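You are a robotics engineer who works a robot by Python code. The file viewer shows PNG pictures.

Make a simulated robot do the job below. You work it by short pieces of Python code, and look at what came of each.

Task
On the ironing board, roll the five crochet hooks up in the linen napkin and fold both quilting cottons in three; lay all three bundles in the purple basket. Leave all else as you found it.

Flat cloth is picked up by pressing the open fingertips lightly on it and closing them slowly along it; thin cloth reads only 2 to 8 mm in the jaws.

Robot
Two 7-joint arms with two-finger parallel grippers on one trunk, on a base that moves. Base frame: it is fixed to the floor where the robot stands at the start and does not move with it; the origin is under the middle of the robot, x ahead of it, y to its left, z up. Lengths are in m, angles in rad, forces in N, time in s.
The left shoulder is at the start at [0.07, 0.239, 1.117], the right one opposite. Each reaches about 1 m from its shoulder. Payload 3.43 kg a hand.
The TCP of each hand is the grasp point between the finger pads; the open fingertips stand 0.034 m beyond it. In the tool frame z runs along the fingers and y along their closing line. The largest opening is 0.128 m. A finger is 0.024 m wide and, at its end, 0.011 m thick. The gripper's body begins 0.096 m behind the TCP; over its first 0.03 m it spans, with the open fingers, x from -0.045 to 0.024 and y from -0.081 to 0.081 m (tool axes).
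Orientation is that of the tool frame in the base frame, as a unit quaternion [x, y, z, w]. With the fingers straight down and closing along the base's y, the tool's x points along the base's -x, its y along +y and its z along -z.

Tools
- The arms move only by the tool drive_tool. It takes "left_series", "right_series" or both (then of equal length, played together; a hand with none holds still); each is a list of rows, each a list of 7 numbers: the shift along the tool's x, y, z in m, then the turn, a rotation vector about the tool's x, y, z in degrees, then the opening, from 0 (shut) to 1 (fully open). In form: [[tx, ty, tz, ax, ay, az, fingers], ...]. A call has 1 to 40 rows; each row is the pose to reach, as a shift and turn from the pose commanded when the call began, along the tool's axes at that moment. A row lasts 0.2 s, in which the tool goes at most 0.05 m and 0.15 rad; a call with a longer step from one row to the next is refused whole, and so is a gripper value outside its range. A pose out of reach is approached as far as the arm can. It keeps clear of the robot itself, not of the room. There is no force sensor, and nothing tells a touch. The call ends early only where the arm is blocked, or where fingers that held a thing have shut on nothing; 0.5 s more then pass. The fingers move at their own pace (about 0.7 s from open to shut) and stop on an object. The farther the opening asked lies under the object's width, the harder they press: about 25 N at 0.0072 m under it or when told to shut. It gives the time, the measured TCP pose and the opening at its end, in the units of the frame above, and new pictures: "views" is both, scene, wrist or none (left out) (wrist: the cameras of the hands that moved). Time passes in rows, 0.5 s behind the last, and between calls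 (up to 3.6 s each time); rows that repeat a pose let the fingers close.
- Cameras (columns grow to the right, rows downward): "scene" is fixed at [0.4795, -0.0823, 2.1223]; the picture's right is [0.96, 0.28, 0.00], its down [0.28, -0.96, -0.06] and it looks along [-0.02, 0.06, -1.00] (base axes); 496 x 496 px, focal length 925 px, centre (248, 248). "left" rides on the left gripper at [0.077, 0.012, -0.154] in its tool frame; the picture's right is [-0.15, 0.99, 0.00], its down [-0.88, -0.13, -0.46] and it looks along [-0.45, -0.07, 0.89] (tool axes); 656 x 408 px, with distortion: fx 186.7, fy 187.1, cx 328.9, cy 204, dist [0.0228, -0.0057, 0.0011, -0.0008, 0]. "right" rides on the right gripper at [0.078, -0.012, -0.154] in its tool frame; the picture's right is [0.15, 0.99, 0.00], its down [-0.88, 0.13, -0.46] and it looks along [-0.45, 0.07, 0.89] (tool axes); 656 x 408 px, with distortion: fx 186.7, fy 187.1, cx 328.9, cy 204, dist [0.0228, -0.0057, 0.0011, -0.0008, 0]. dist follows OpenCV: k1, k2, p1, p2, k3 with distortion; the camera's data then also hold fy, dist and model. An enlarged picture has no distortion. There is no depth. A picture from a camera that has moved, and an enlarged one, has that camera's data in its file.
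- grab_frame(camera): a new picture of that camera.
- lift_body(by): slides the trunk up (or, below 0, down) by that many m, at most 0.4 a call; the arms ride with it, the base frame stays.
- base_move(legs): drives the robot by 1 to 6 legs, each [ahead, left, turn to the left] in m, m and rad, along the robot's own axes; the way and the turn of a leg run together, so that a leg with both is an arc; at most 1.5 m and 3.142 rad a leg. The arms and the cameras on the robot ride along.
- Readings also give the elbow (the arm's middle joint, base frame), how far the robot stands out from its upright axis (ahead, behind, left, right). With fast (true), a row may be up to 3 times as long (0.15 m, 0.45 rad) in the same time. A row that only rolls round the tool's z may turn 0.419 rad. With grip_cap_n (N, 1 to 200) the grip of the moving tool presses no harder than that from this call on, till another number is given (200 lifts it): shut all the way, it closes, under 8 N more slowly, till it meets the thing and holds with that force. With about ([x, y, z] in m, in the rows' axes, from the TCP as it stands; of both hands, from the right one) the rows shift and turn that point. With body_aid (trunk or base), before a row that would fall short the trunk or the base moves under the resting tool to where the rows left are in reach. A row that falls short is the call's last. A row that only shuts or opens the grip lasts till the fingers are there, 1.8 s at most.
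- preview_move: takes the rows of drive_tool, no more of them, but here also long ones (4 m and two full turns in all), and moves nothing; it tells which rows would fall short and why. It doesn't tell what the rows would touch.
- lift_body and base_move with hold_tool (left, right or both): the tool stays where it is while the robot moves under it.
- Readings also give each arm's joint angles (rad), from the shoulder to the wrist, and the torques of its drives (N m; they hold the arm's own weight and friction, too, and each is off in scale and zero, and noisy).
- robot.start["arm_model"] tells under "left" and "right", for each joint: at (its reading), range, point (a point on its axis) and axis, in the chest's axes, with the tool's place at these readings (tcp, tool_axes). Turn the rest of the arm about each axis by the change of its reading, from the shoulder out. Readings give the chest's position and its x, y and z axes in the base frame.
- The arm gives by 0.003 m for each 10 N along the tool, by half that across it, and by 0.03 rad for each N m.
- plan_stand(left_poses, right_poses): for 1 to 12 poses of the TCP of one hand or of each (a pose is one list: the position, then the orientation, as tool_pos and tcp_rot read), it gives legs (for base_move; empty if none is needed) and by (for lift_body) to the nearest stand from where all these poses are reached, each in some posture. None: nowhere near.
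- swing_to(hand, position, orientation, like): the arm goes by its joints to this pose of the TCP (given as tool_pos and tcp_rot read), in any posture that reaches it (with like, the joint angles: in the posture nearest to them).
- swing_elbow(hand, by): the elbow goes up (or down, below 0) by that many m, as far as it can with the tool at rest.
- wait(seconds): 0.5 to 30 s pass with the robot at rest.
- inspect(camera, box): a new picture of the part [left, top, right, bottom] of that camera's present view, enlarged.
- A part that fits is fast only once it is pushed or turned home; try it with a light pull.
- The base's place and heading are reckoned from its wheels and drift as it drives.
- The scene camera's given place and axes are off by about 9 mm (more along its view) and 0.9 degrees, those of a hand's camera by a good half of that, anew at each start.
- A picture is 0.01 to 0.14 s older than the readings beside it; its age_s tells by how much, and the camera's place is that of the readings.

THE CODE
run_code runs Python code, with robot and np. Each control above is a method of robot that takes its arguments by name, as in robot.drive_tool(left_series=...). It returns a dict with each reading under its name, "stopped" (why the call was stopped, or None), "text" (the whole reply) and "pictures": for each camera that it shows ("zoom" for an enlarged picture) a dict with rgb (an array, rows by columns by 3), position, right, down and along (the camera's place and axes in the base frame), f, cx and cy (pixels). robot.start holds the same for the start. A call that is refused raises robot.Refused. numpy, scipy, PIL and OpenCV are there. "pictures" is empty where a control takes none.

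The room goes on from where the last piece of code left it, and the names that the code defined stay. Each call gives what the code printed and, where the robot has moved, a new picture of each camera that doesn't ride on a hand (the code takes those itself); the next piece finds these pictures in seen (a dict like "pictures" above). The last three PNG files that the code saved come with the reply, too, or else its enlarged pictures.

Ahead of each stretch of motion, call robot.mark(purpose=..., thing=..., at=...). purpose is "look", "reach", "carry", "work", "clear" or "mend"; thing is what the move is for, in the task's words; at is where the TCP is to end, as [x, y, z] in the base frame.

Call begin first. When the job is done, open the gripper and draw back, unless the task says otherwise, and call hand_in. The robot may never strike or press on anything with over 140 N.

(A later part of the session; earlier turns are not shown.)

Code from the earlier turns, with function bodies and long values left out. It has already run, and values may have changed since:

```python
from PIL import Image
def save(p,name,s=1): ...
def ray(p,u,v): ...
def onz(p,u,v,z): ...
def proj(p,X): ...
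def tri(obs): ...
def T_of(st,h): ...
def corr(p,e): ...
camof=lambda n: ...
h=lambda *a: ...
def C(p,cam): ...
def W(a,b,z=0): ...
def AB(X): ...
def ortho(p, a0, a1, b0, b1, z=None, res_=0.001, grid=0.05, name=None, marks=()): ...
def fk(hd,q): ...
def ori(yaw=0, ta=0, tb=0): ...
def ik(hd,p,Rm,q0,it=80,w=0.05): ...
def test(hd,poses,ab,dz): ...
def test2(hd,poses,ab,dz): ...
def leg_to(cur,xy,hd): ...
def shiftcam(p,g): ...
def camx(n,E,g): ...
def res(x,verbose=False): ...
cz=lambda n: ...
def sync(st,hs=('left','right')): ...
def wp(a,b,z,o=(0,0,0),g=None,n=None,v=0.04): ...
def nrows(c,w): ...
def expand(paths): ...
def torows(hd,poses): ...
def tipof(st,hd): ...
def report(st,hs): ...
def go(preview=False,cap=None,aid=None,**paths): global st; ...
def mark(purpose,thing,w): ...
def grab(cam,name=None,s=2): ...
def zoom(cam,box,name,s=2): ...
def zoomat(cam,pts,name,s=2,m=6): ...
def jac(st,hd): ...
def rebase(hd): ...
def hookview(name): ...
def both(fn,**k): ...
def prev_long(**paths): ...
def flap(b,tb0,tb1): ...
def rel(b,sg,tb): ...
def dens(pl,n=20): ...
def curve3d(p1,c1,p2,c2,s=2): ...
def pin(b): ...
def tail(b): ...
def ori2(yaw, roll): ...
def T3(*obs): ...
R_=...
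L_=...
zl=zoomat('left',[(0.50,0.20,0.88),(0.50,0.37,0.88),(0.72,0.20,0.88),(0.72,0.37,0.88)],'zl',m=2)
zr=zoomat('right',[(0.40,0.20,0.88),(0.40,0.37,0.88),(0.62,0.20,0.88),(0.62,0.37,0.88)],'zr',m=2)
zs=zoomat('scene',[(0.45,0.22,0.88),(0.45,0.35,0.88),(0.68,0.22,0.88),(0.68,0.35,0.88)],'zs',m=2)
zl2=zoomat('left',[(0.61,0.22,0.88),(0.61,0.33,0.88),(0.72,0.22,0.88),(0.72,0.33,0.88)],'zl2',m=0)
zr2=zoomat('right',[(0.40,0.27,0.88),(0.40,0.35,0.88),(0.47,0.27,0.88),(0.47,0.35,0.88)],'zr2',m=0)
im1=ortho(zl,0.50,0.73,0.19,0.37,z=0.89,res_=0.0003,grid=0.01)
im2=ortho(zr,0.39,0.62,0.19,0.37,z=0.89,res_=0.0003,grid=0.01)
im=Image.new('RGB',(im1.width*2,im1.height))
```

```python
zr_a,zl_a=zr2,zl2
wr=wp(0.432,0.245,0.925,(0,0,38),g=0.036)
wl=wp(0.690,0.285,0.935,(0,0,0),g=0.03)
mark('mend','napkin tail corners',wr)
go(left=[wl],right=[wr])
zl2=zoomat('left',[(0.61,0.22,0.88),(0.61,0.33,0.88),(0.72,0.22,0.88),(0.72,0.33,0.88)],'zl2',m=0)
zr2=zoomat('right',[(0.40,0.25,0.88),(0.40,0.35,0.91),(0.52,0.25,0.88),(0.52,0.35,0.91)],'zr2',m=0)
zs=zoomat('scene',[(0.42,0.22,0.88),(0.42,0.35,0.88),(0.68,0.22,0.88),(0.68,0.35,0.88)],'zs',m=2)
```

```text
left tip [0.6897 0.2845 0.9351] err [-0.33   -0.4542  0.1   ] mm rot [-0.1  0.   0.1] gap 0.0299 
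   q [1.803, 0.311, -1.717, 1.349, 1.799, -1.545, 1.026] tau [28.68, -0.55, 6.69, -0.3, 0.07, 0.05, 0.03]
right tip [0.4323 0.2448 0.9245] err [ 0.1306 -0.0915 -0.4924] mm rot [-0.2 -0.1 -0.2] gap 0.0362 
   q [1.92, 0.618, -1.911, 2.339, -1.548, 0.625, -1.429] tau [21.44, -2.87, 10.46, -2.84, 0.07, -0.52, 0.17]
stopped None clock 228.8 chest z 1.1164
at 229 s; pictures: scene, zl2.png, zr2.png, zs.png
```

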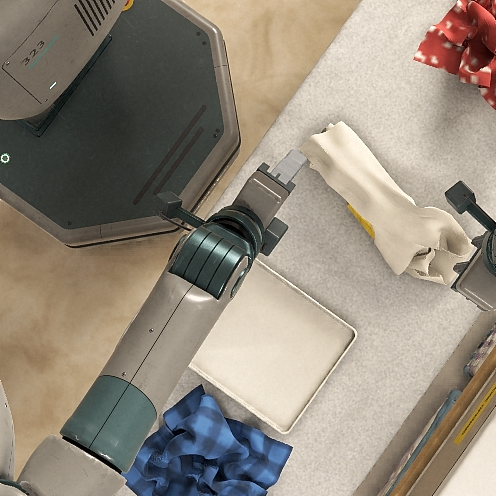

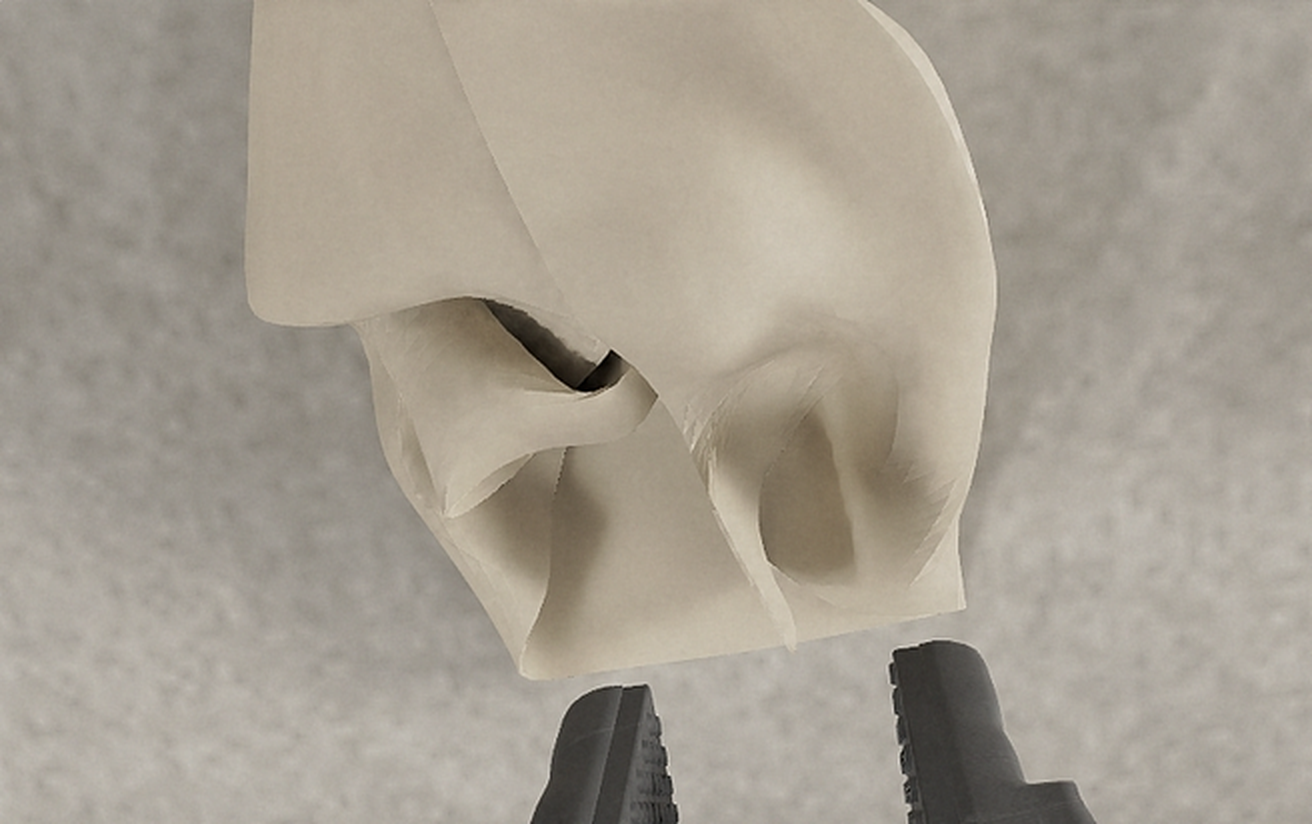

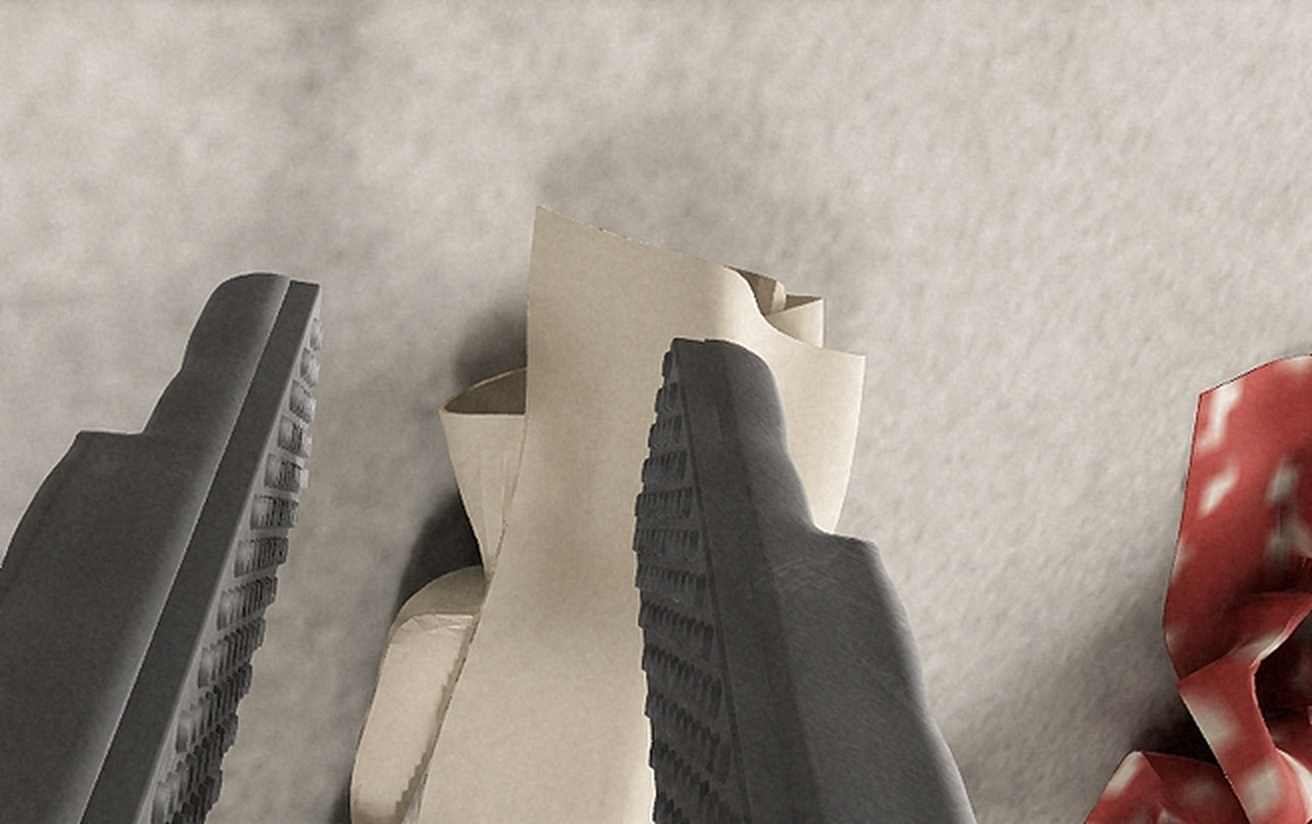

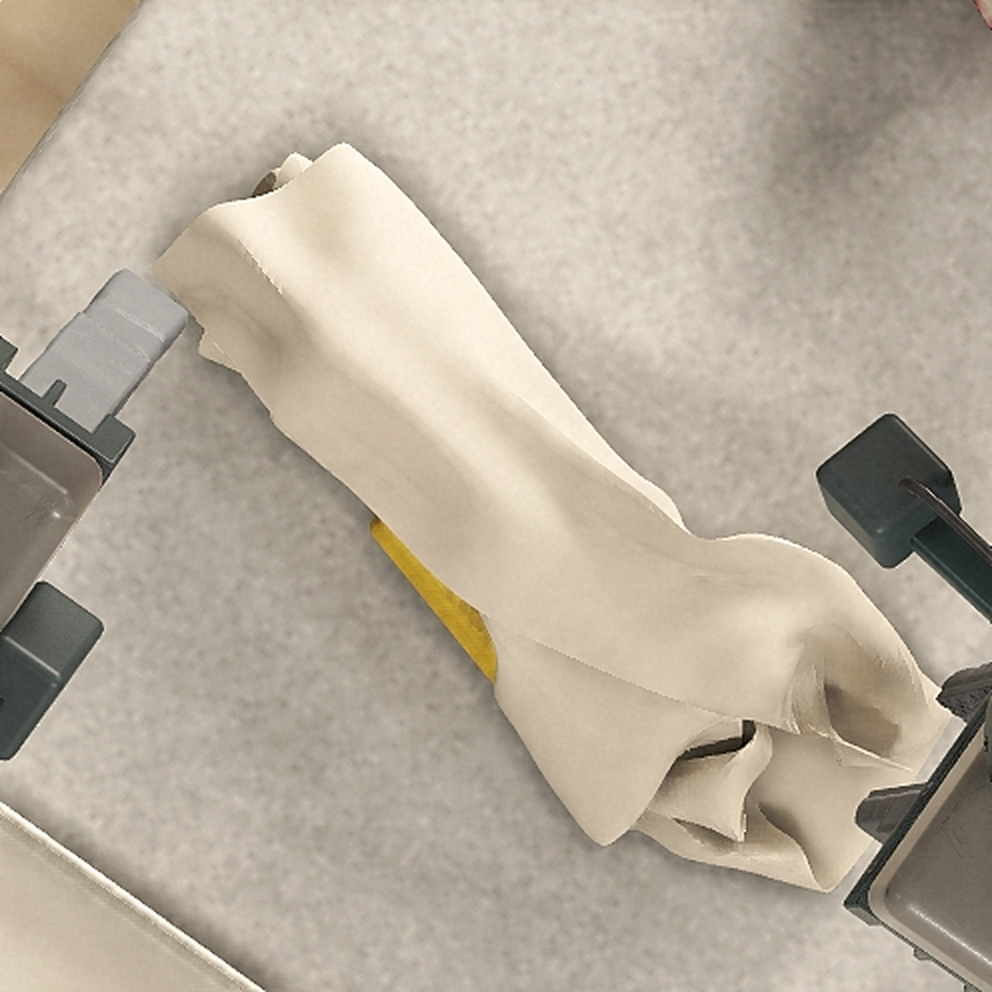

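```python
print('near tail corner',T3((zr_a,346,310),(zr2,539,206)))
print('near crest',T3((zr_a,545,432),(zr2,735,268)))
print('inner -b fold',T3((zr_a,186,572),(zr2,440,410)))
print('outer +b fold',T3((zr_a,951,688),(zr2,865,356)))
print('inner corner',T3((zr_a,678,470),(zs,275,168)))
print('far tail corner',T3((zl_a,794,654),(zl2,796,651),(zs,910,770)))
print('far fin base',T3((zl2,712,495),(zs,832,737)))
print('far flap corner',T3((zl_a,437,520),(zl2,450,517),(zs,742,840)))
print('far +b',T3((zl2,965,608),(zs,950,717)))
print('far -b',T3((zl2,525,679),(zs,825,890)))
print('tail edge',T3((zl2,612,350),(zs,752,720)))
```

```text
near tail corner (array([0.4249, 0.2806, 0.886 ]), [0.0001, 0.0001])
near crest (array([0.4288, 0.3009, 0.9035]), [0.0002, 0.0002])
inner -b fold (array([0.4518, 0.2678, 0.8875]), [0.0, 0.0])
outer +b fold (array([0.45  , 0.3423, 0.8946]), [0.0003, 0.0003])
inner corner (array([0.437 , 0.3189, 0.8906]), [0.0063, 0.0063])
far tail corner (array([0.6923, 0.2864, 0.8948]), [0.0002, 0.0002, 0.0002])
far fin base (array([0.6657, 0.279 , 0.9031]), [0.0014, 0.0014])
far flap corner (array([0.663 , 0.2405, 0.9   ]), [0.0002, 0.0001, 0.0002])
far +b (array([0.699 , 0.3132, 0.8641]), [0.002, 0.002])
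far -b (array([0.6924, 0.2438, 0.8907]), [0.0002, 0.0002])
tail edge (array([0.6433, 0.2692, 0.9089]), [0.0013, 0.0013])
at 229 s; pictures: none, as the robot has not moved
```

```python
R_=[wp(0.430,0.288,0.925,g=0.036,n=4),wp(0.430,0.288,0.8825,g=0.036,n=2),wp(0.430,0.290,0.8825,g=0.0,n=4),wp(0.430,0.290,0.8825,g=0.0,n=1),wp(0.430,0.305,0.93,g=0,n=3),wp(0.430,0.335,0.95,g=0,n=2)]
L_=[wp(0.684,0.284,0.925,g=0.028,n=2),wp(0.684,0.284,0.885,g=0.028,n=2),wp(0.684,0.285,0.885,g=0.0,n=4),wp(0.684,0.285,0.885,g=0.0,n=1),wp(0.686,0.295,0.93,g=0,n=3),wp(0.688,0.32,0.95,g=0,n=2)]
mark('mend','napkin tail (open it)',R_[-1])
go(left=L_,right=R_)
def look3(b0,b1,a0=0.40,a1=0.72):
    global zl,zr,zs
    zl=zoomat('left',[(0.50,b0,0.88),(0.50,b1,0.88),(a1,b0,0.88),(a1,b1,0.88)],'zl',m=2)
    zr=zoomat('right',[(a0,b0,0.88),(a0,b1,0.88),(0.62,b0,0.88),(0.62,b1,0.88)],'zr',m=2)
    zs=zoomat('scene',[(a0+.03,b0+.02,0.88),(a0+.03,b1-.02,0.88),(a1-.03,b0+.02,0.88),(a1-.03,b1-.02,0.88)],'zs',m=2)
look3(0.20,0.38)
```

```text
left tip [0.6877 0.3209 0.9503] err [-0.3377  0.9278  0.3   ] mm rot [0. 0. 0.] gap 0.0018 
   q [1.82, 0.38, -1.703, 1.389, 1.801, -1.574, 0.997] tau [28.59, -1.36, 6.29, -0.52, 0.12, -0.02, 0.07]
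right tip [0.4297 0.336  0.9492] err [-0.2563  0.9679 -0.8   ] mm rot [ 0.1  0.1 -0.1] gap 0.0018 
   q [2.126, -0.019, -1.84, 1.871, -1.086, 1.178, -1.428] tau [23.24, 4.5, 10.73, -5.27, 0.17, 0.16, 0.11]
stopped None clock 243.3 chest z 1.1172
at 249 s; pictures: scene, zl.png, zr.png, zs.png
```

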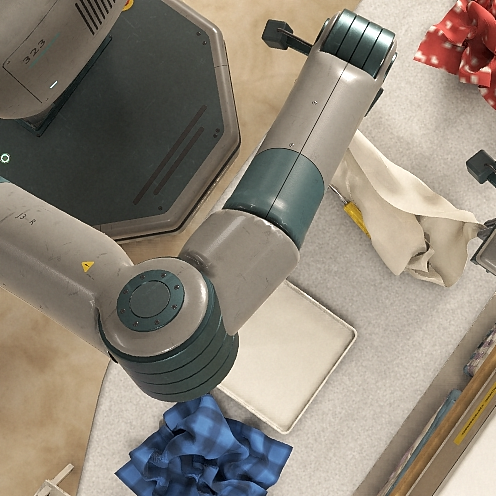

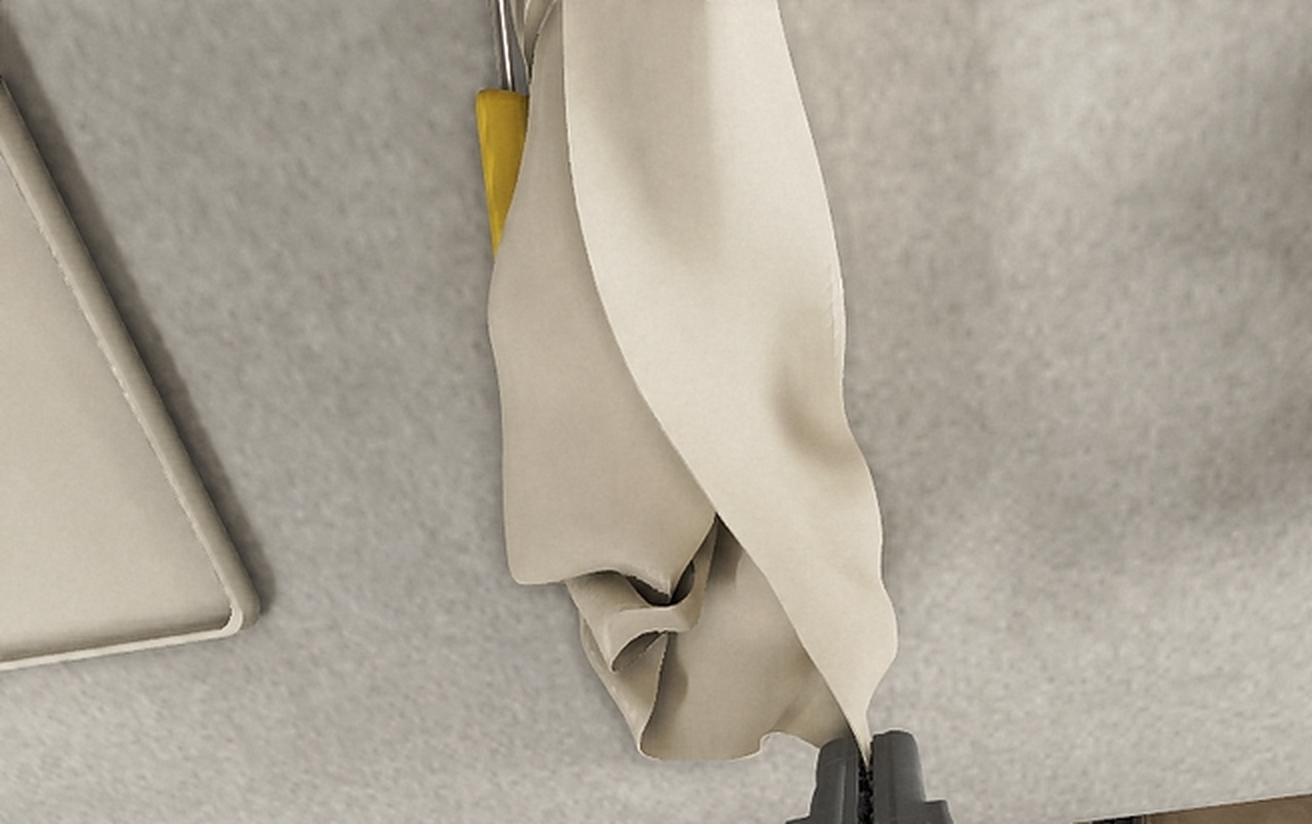

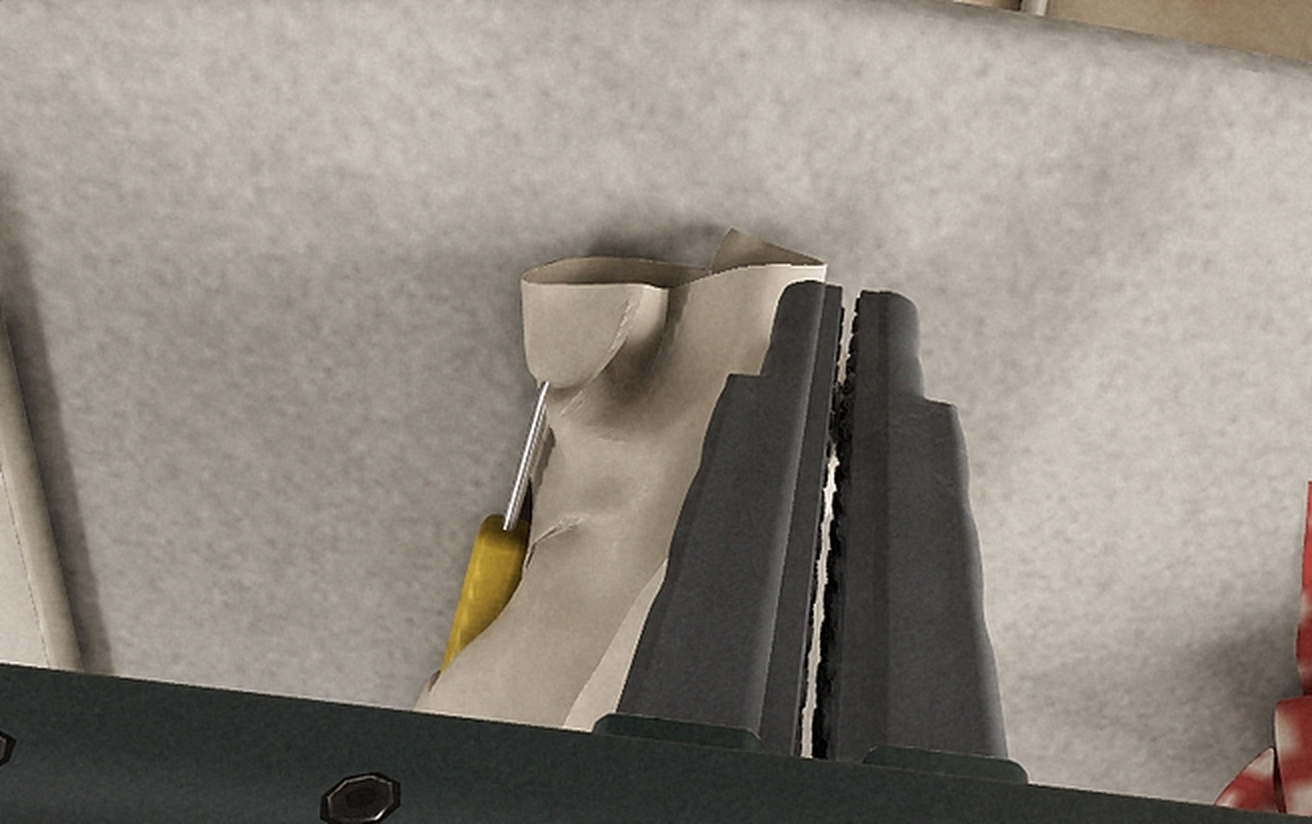

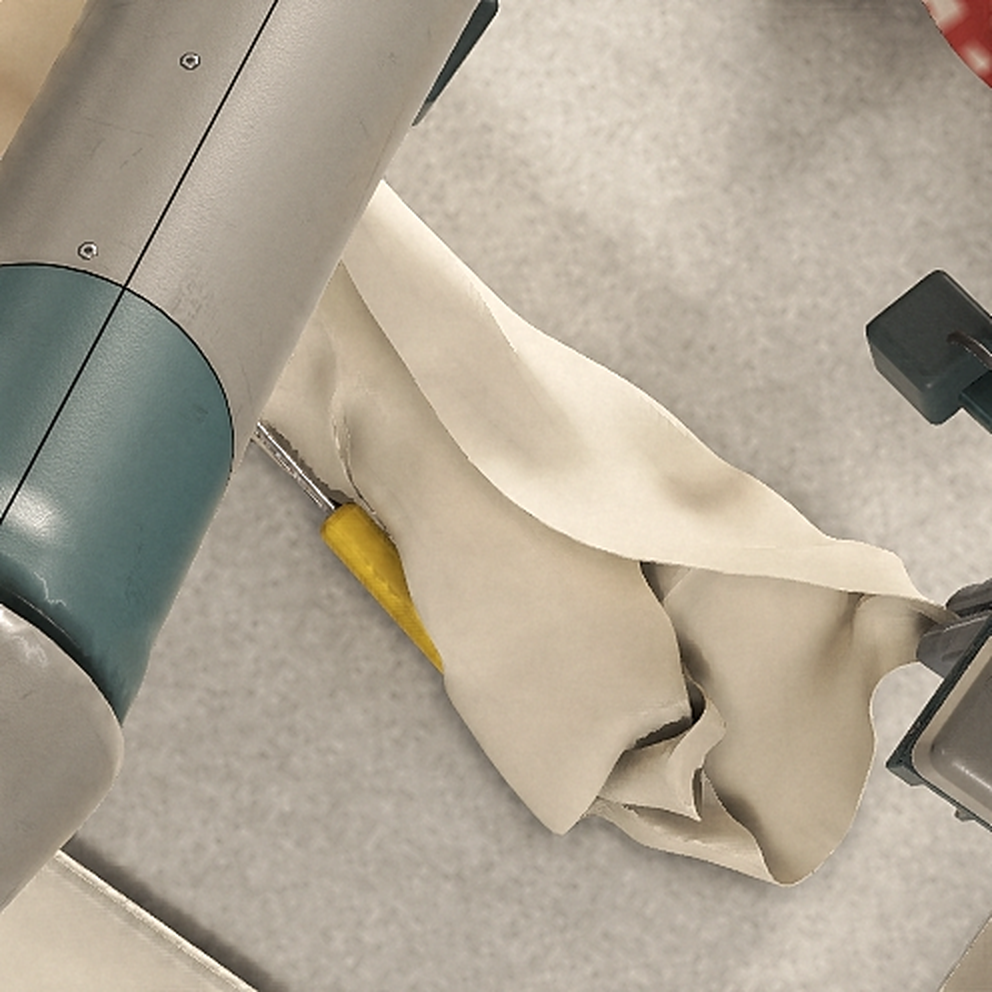

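```python
R_=[wp(0.425,0.37,0.955,g=0,n=2),wp(0.425,0.41,0.935,g=0,n=2),wp(0.428,0.435,0.905,g=0,n=2)]
L_=[wp(0.697,0.352,0.955,g=0,n=2),wp(0.698,0.39,0.935,g=0,n=2),wp(0.700,0.415,0.905,g=0,n=2)]
mark('mend','napkin tail (lay it flat)',R_[-1])
go(left=L_,right=R_)
look3(0.20,0.46)
```

```text
left tip [0.6995 0.4161 0.9054] err [-0.4795  1.1323  0.4   ] mm rot [0. 0. 0.] gap 0.0018 
   q [1.782, 0.541, -1.763, 1.422, 1.758, -1.515, 0.864] tau [28.04, -1.8, 6.55, -0.13, 0.02, 0.07, 0.01]
right tip [0.4282 0.4362 0.9046] err [ 0.2374  1.1244 -0.4   ] mm rot [ 0.1  0.1 -0.1] gap 0.0018 
   q [2.042, -0.258, -1.859, 1.621, -1.101, 1.173, -1.428] tau [22.22, 6.19, 10.28, -5.43, 0.12, 0.14, 0.07]
stopped None clock 251.0 chest z 1.1163
at 251 s; pictures: scene, zl.png, zr.png, zs.png
```

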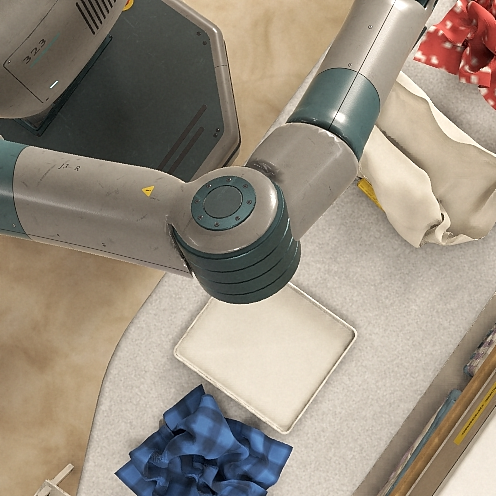

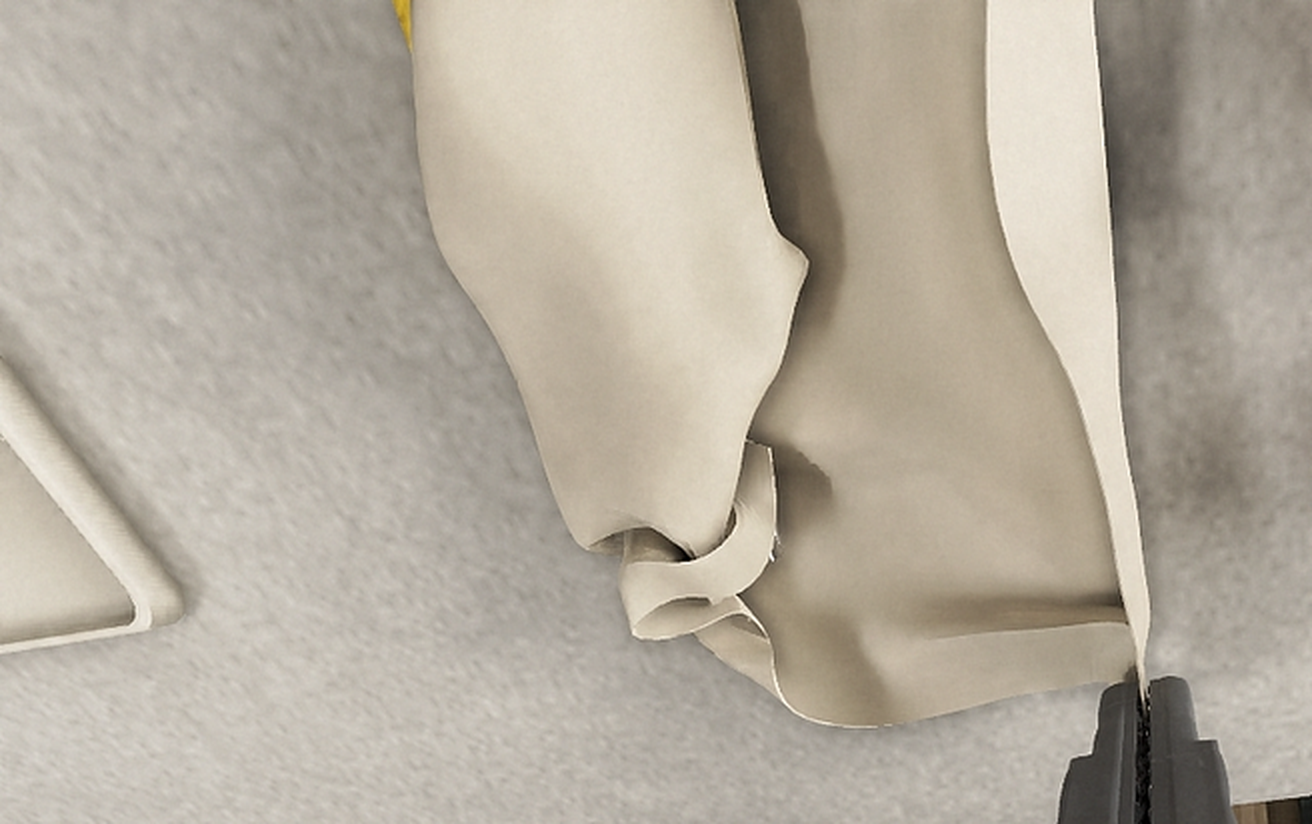

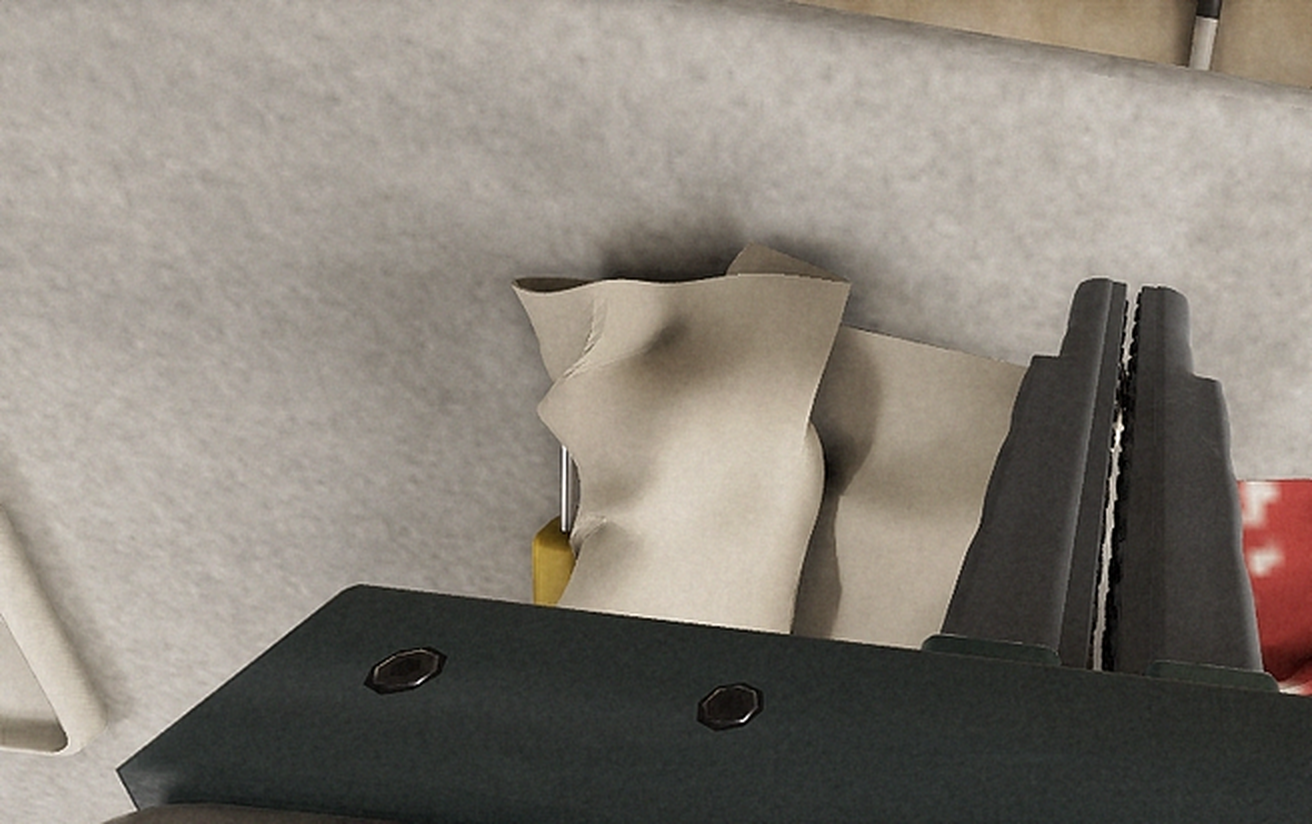

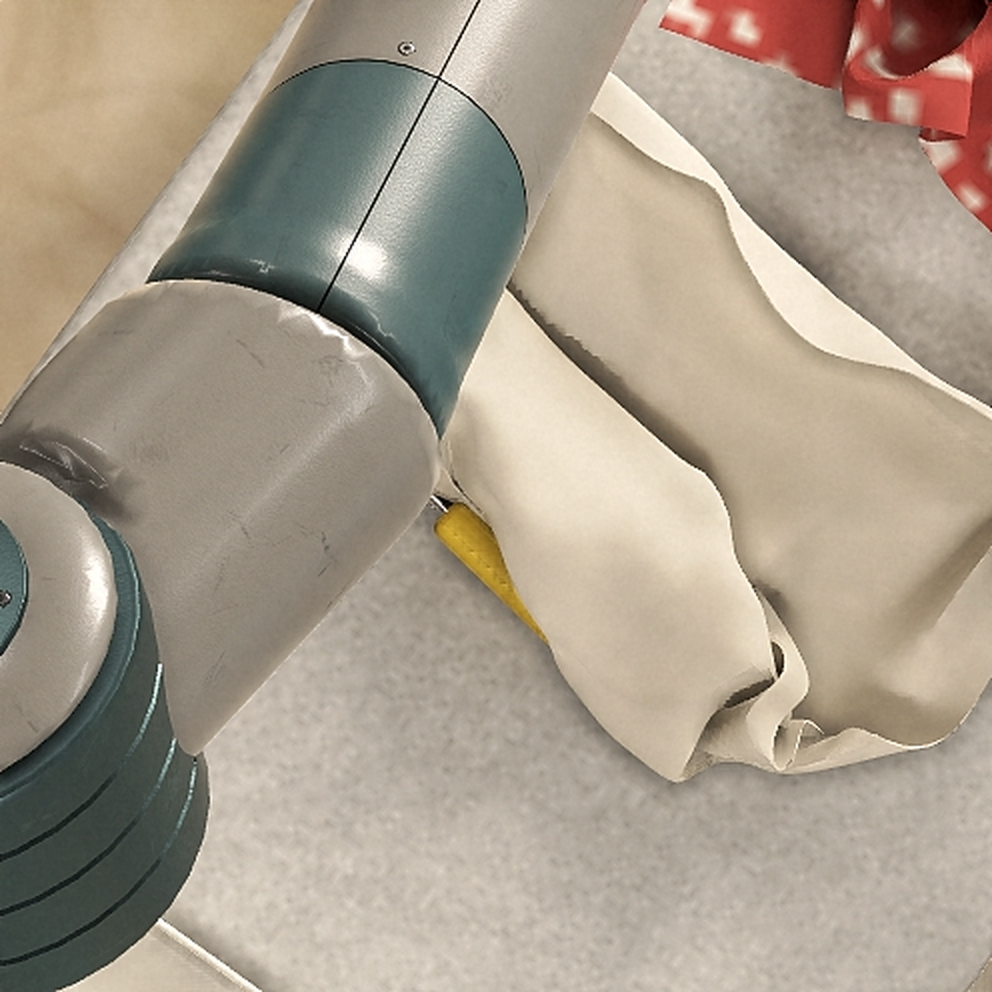

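```python
R_=[wp(0.428,0.440,0.888,g=0,n=1),wp(0.426,0.441,0.888,g=0.03,n=2),wp(0.424,0.43,0.935,g=0.035,n=2),wp(0.445,0.335,0.95,g=0.04,n=3)]
L_=[wp(0.700,0.420,0.888,g=0,n=1),wp(0.702,0.421,0.888,g=0.03,n=2),wp(0.704,0.41,0.935,g=0.035,n=2),wp(0.685,0.275,0.95,g=0.04,n=3)]
mark('mend','napkin inner flap',R_[-1])
zl_a,zr_a=zl,zr
go(left=L_,right=R_)
zl=zoomat('left',[(0.58,0.22,0.88),(0.58,0.36,0.88),(0.72,0.22,0.88),(0.72,0.36,0.88)],'zl',m=2)
zr=zoomat('right',[(0.41,0.27,0.88),(0.41,0.40,0.88),(0.54,0.27,0.88),(0.54,0.40,0.88)],'zr',m=2)
zs=zoomat('scene',[(0.45,0.24,0.88),(0.45,0.42,0.88),(0.70,0.24,0.88),(0.70,0.42,0.88)],'zs',m=2)
```

```text
left tip [0.6849 0.2758 0.9501] err [-0.2465  0.6758  0.1   ] mm rot [ 0.1 -0.2  0. ] gap 0.0383 
   q [1.827, 0.295, -1.716, 1.353, 1.817, -1.555, 1.044] tau [27.58, -0.87, 6.01, -0.79, 0.18, -0.02, 0.06]
right tip [0.4457 0.3348 0.9496] err [ 0.576  -0.2925 -0.4   ] mm rot [ 0.1 -0.2 -0.1] gap 0.0388 
   q [2.121, -0.012, -1.854, 1.84, -1.087, 1.185, -1.466] tau [22.89, 4.98, 9.89, -5.69, 0.14, 0.32, 0.02]
stopped None clock 254.7 chest z 1.1174
at 255 s; pictures: scene, zl.png, zr.png, zs.png
```

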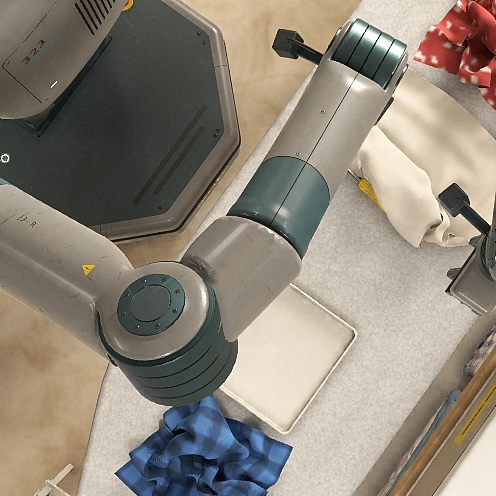

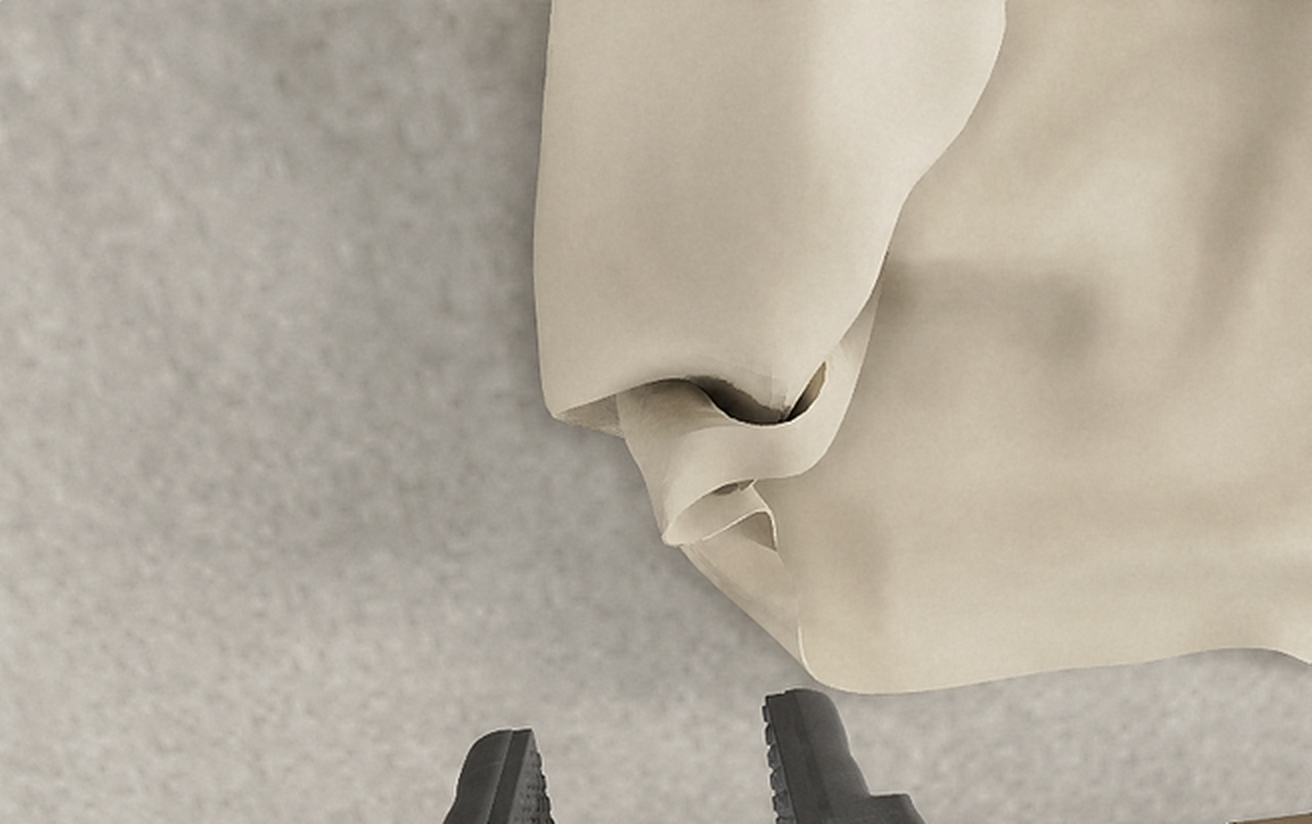

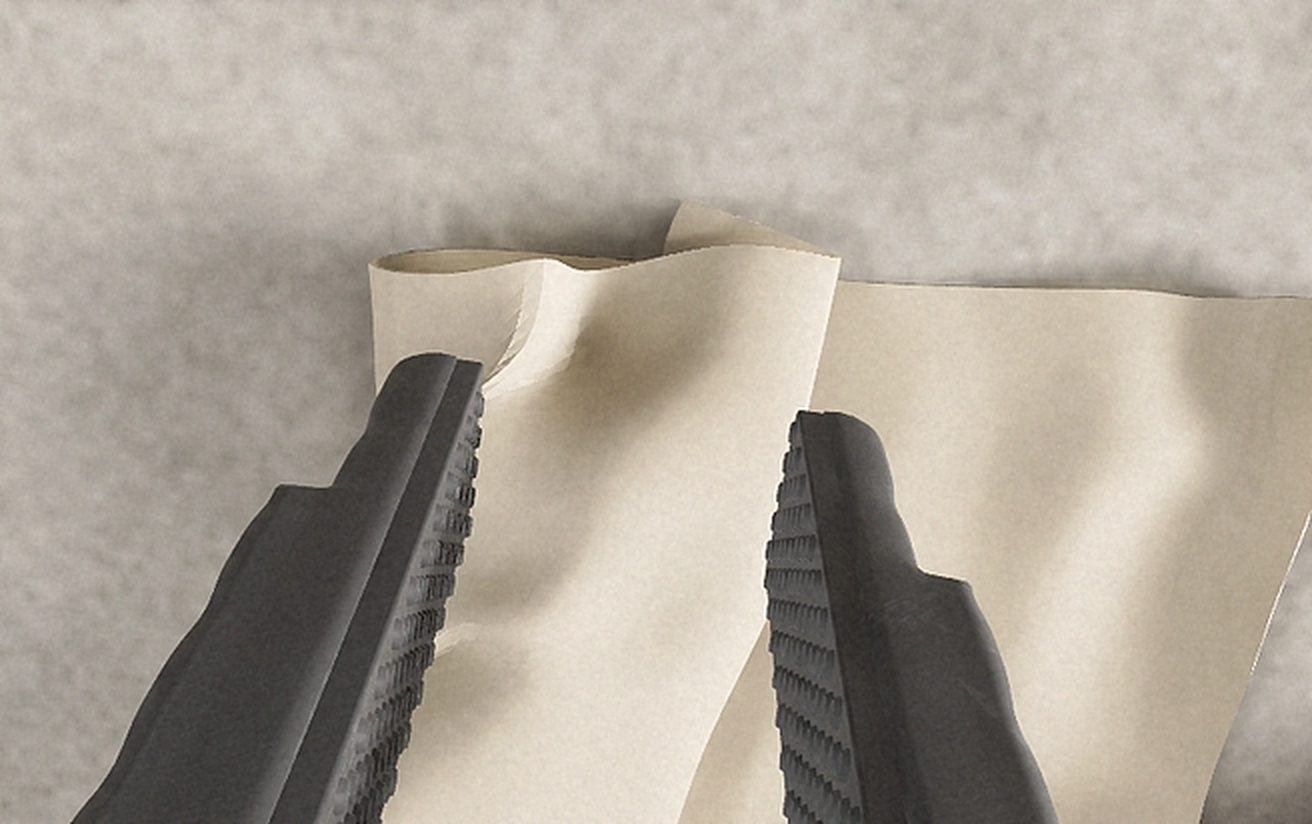

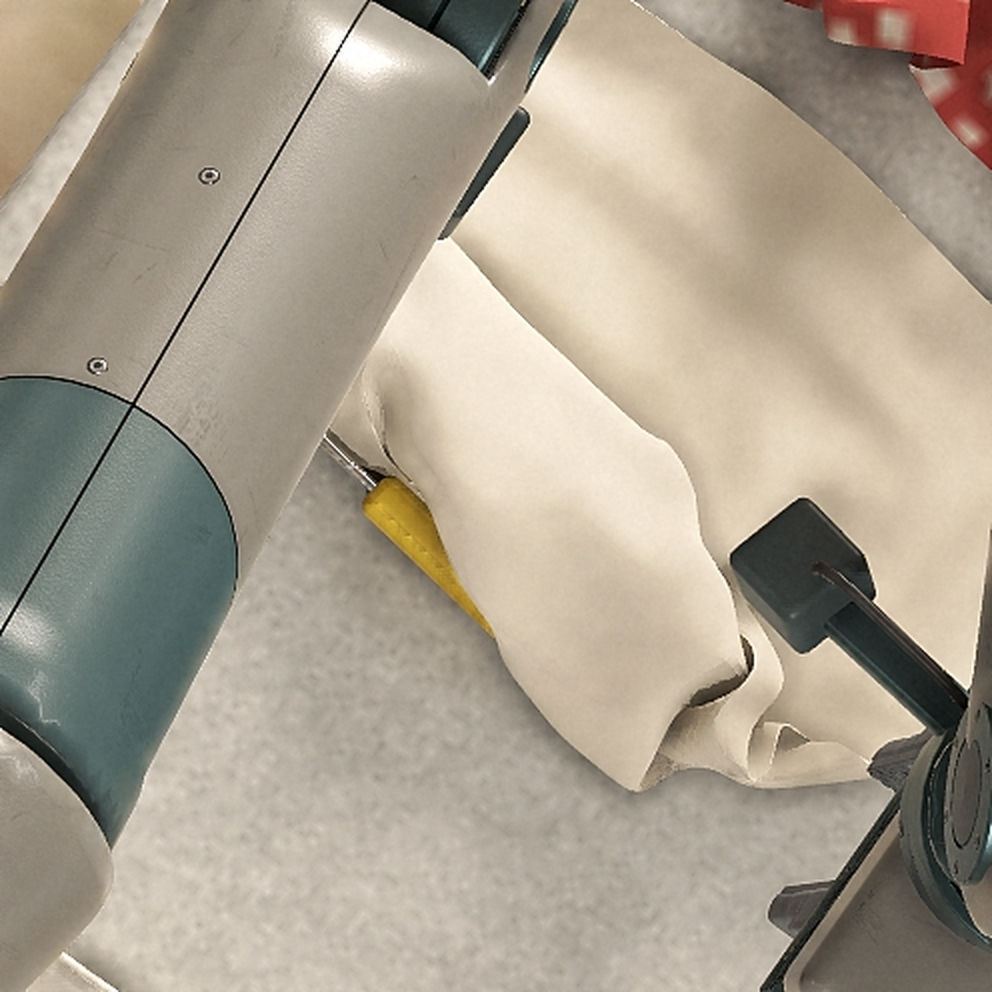

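```python
print('ribbon tip',T3((zl,667,543),(zl_a,635,638),(zs,753,780)))
print('ribbon top',T3((zl,775,424),(zl_a,690,562)))
print('ribbon far edge',T3((zl,800,475),(zs,781,690)))
print('ribbon end',T3((zl,880,290),(zl_a,772,447)))
print('bulge',T3((zl,553,416),(zl_a,590,550),(zs,637,791)))
print('near fold',T3((zr,840,258),(zr_a,850,283)))
print('near corner',T3((zr,682,200),(zr_a,750,243)))
print('near -b fold',T3((zr,369,263),(zr_a,513,281)))
print('near crest',T3((zr,545,259),(zr_a,610,279)))
im1=ortho(zl,0.58,0.72,0.21,0.39,z=0.895,res_=0.0003,grid=0.01)
im2=ortho(zr,0.41,0.55,0.25,0.43,z=0.89,res_=0.0003,grid=0.01)
im=Image.new('RGB',(im1.width*2,im1.height)); im.paste(im1,(0,0)); im.paste(im2,(im1.width,0)); im.save('o.png')
```

```text
ribbon tip (array([0.656 , 0.2819, 0.9089]), [0.0006, 0.001, 0.0006])
ribbon top (array([0.6381, 0.3048, 0.9074]), [0.0, 0.0])
ribbon far edge (array([0.6492, 0.3092, 0.9015]), [0.0001, 0.0001])
ribbon end (array([0.6173, 0.3282, 0.891 ]), [0.0024, 0.0024])
bulge (array([0.6334, 0.2628, 0.8857]), [0.0002, 0.0004, 0.0003])
near fold (array([0.4343, 0.3666, 0.88  ]), [0.0015, 0.0015])
near corner (array([0.4305, 0.3394, 0.8727]), [0.0014, 0.0014])
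near -b fold (array([0.4429, 0.2908, 0.8899]), [0.0005, 0.0005])
near crest (array([0.4352, 0.3188, 0.8986]), [0.0003, 0.0003])
at 255 s; pictures: o.png
```

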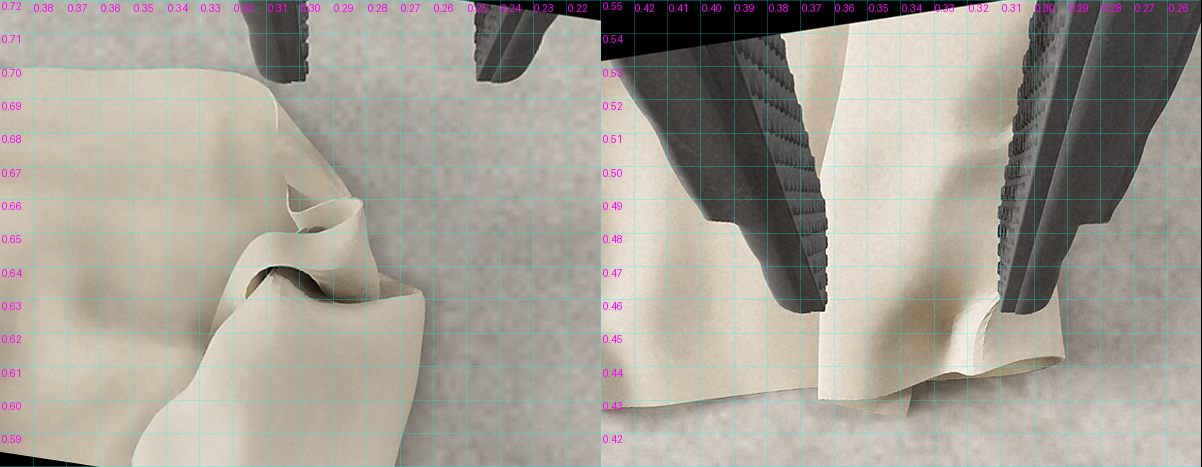

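```python
R_=[wp(0.440,0.357,0.915,g=0.034,n=2),wp(0.440,0.357,0.8835,g=0.034,n=2),wp(0.440,0.352,0.8835,g=0.0,n=4),wp(0.440,0.352,0.8835,g=0.0,n=1),wp(0.435,0.348,0.93,g=0,n=3),wp(0.432,0.305,0.955,g=0,n=3)]
L_=[wp(0.651,0.303,0.93,g=0.052,n=2),wp(0.651,0.303,0.893,g=0.052,n=2),wp(0.651,0.303,0.893,g=0.0,n=4),wp(0.651,0.303,0.893,g=0.0,n=1),wp(0.672,0.305,0.935,g=0,n=3),wp(0.69,0.275,0.95,g=0,n=3)]
mark('mend','napkin inner flap (open it)',R_[-1])
go(left=L_,right=R_)
look3(0.22,0.42)
```

```text
left tip [0.6901 0.275  0.9501] err [ 0.1588 -0.088   0.1   ] mm rot [ 0.1 -0.   0.1] gap 0.0028 
   q [1.82, 0.284, -1.705, 1.321, 1.813, -1.571, 1.025] tau [28.39, -1.09, 6.62, -0.49, 0.12, 0.04, 0.08]
right tip [0.4328 0.3048 0.9548] err [ 0.7723 -0.1266 -0.2   ] mm rot [-0.1  0.  -0.2] gap 0.0 
   q [2.145, 0.051, -1.85, 1.932, -1.084, 1.18, -1.443] tau [22.99, 3.71, 10.52, -5.31, 0.33, 0.28, 0.16]
stopped None clock 258.7 chest z 1.1159
at 260 s; pictures: scene, zl.png, zr.png, zs.png
```

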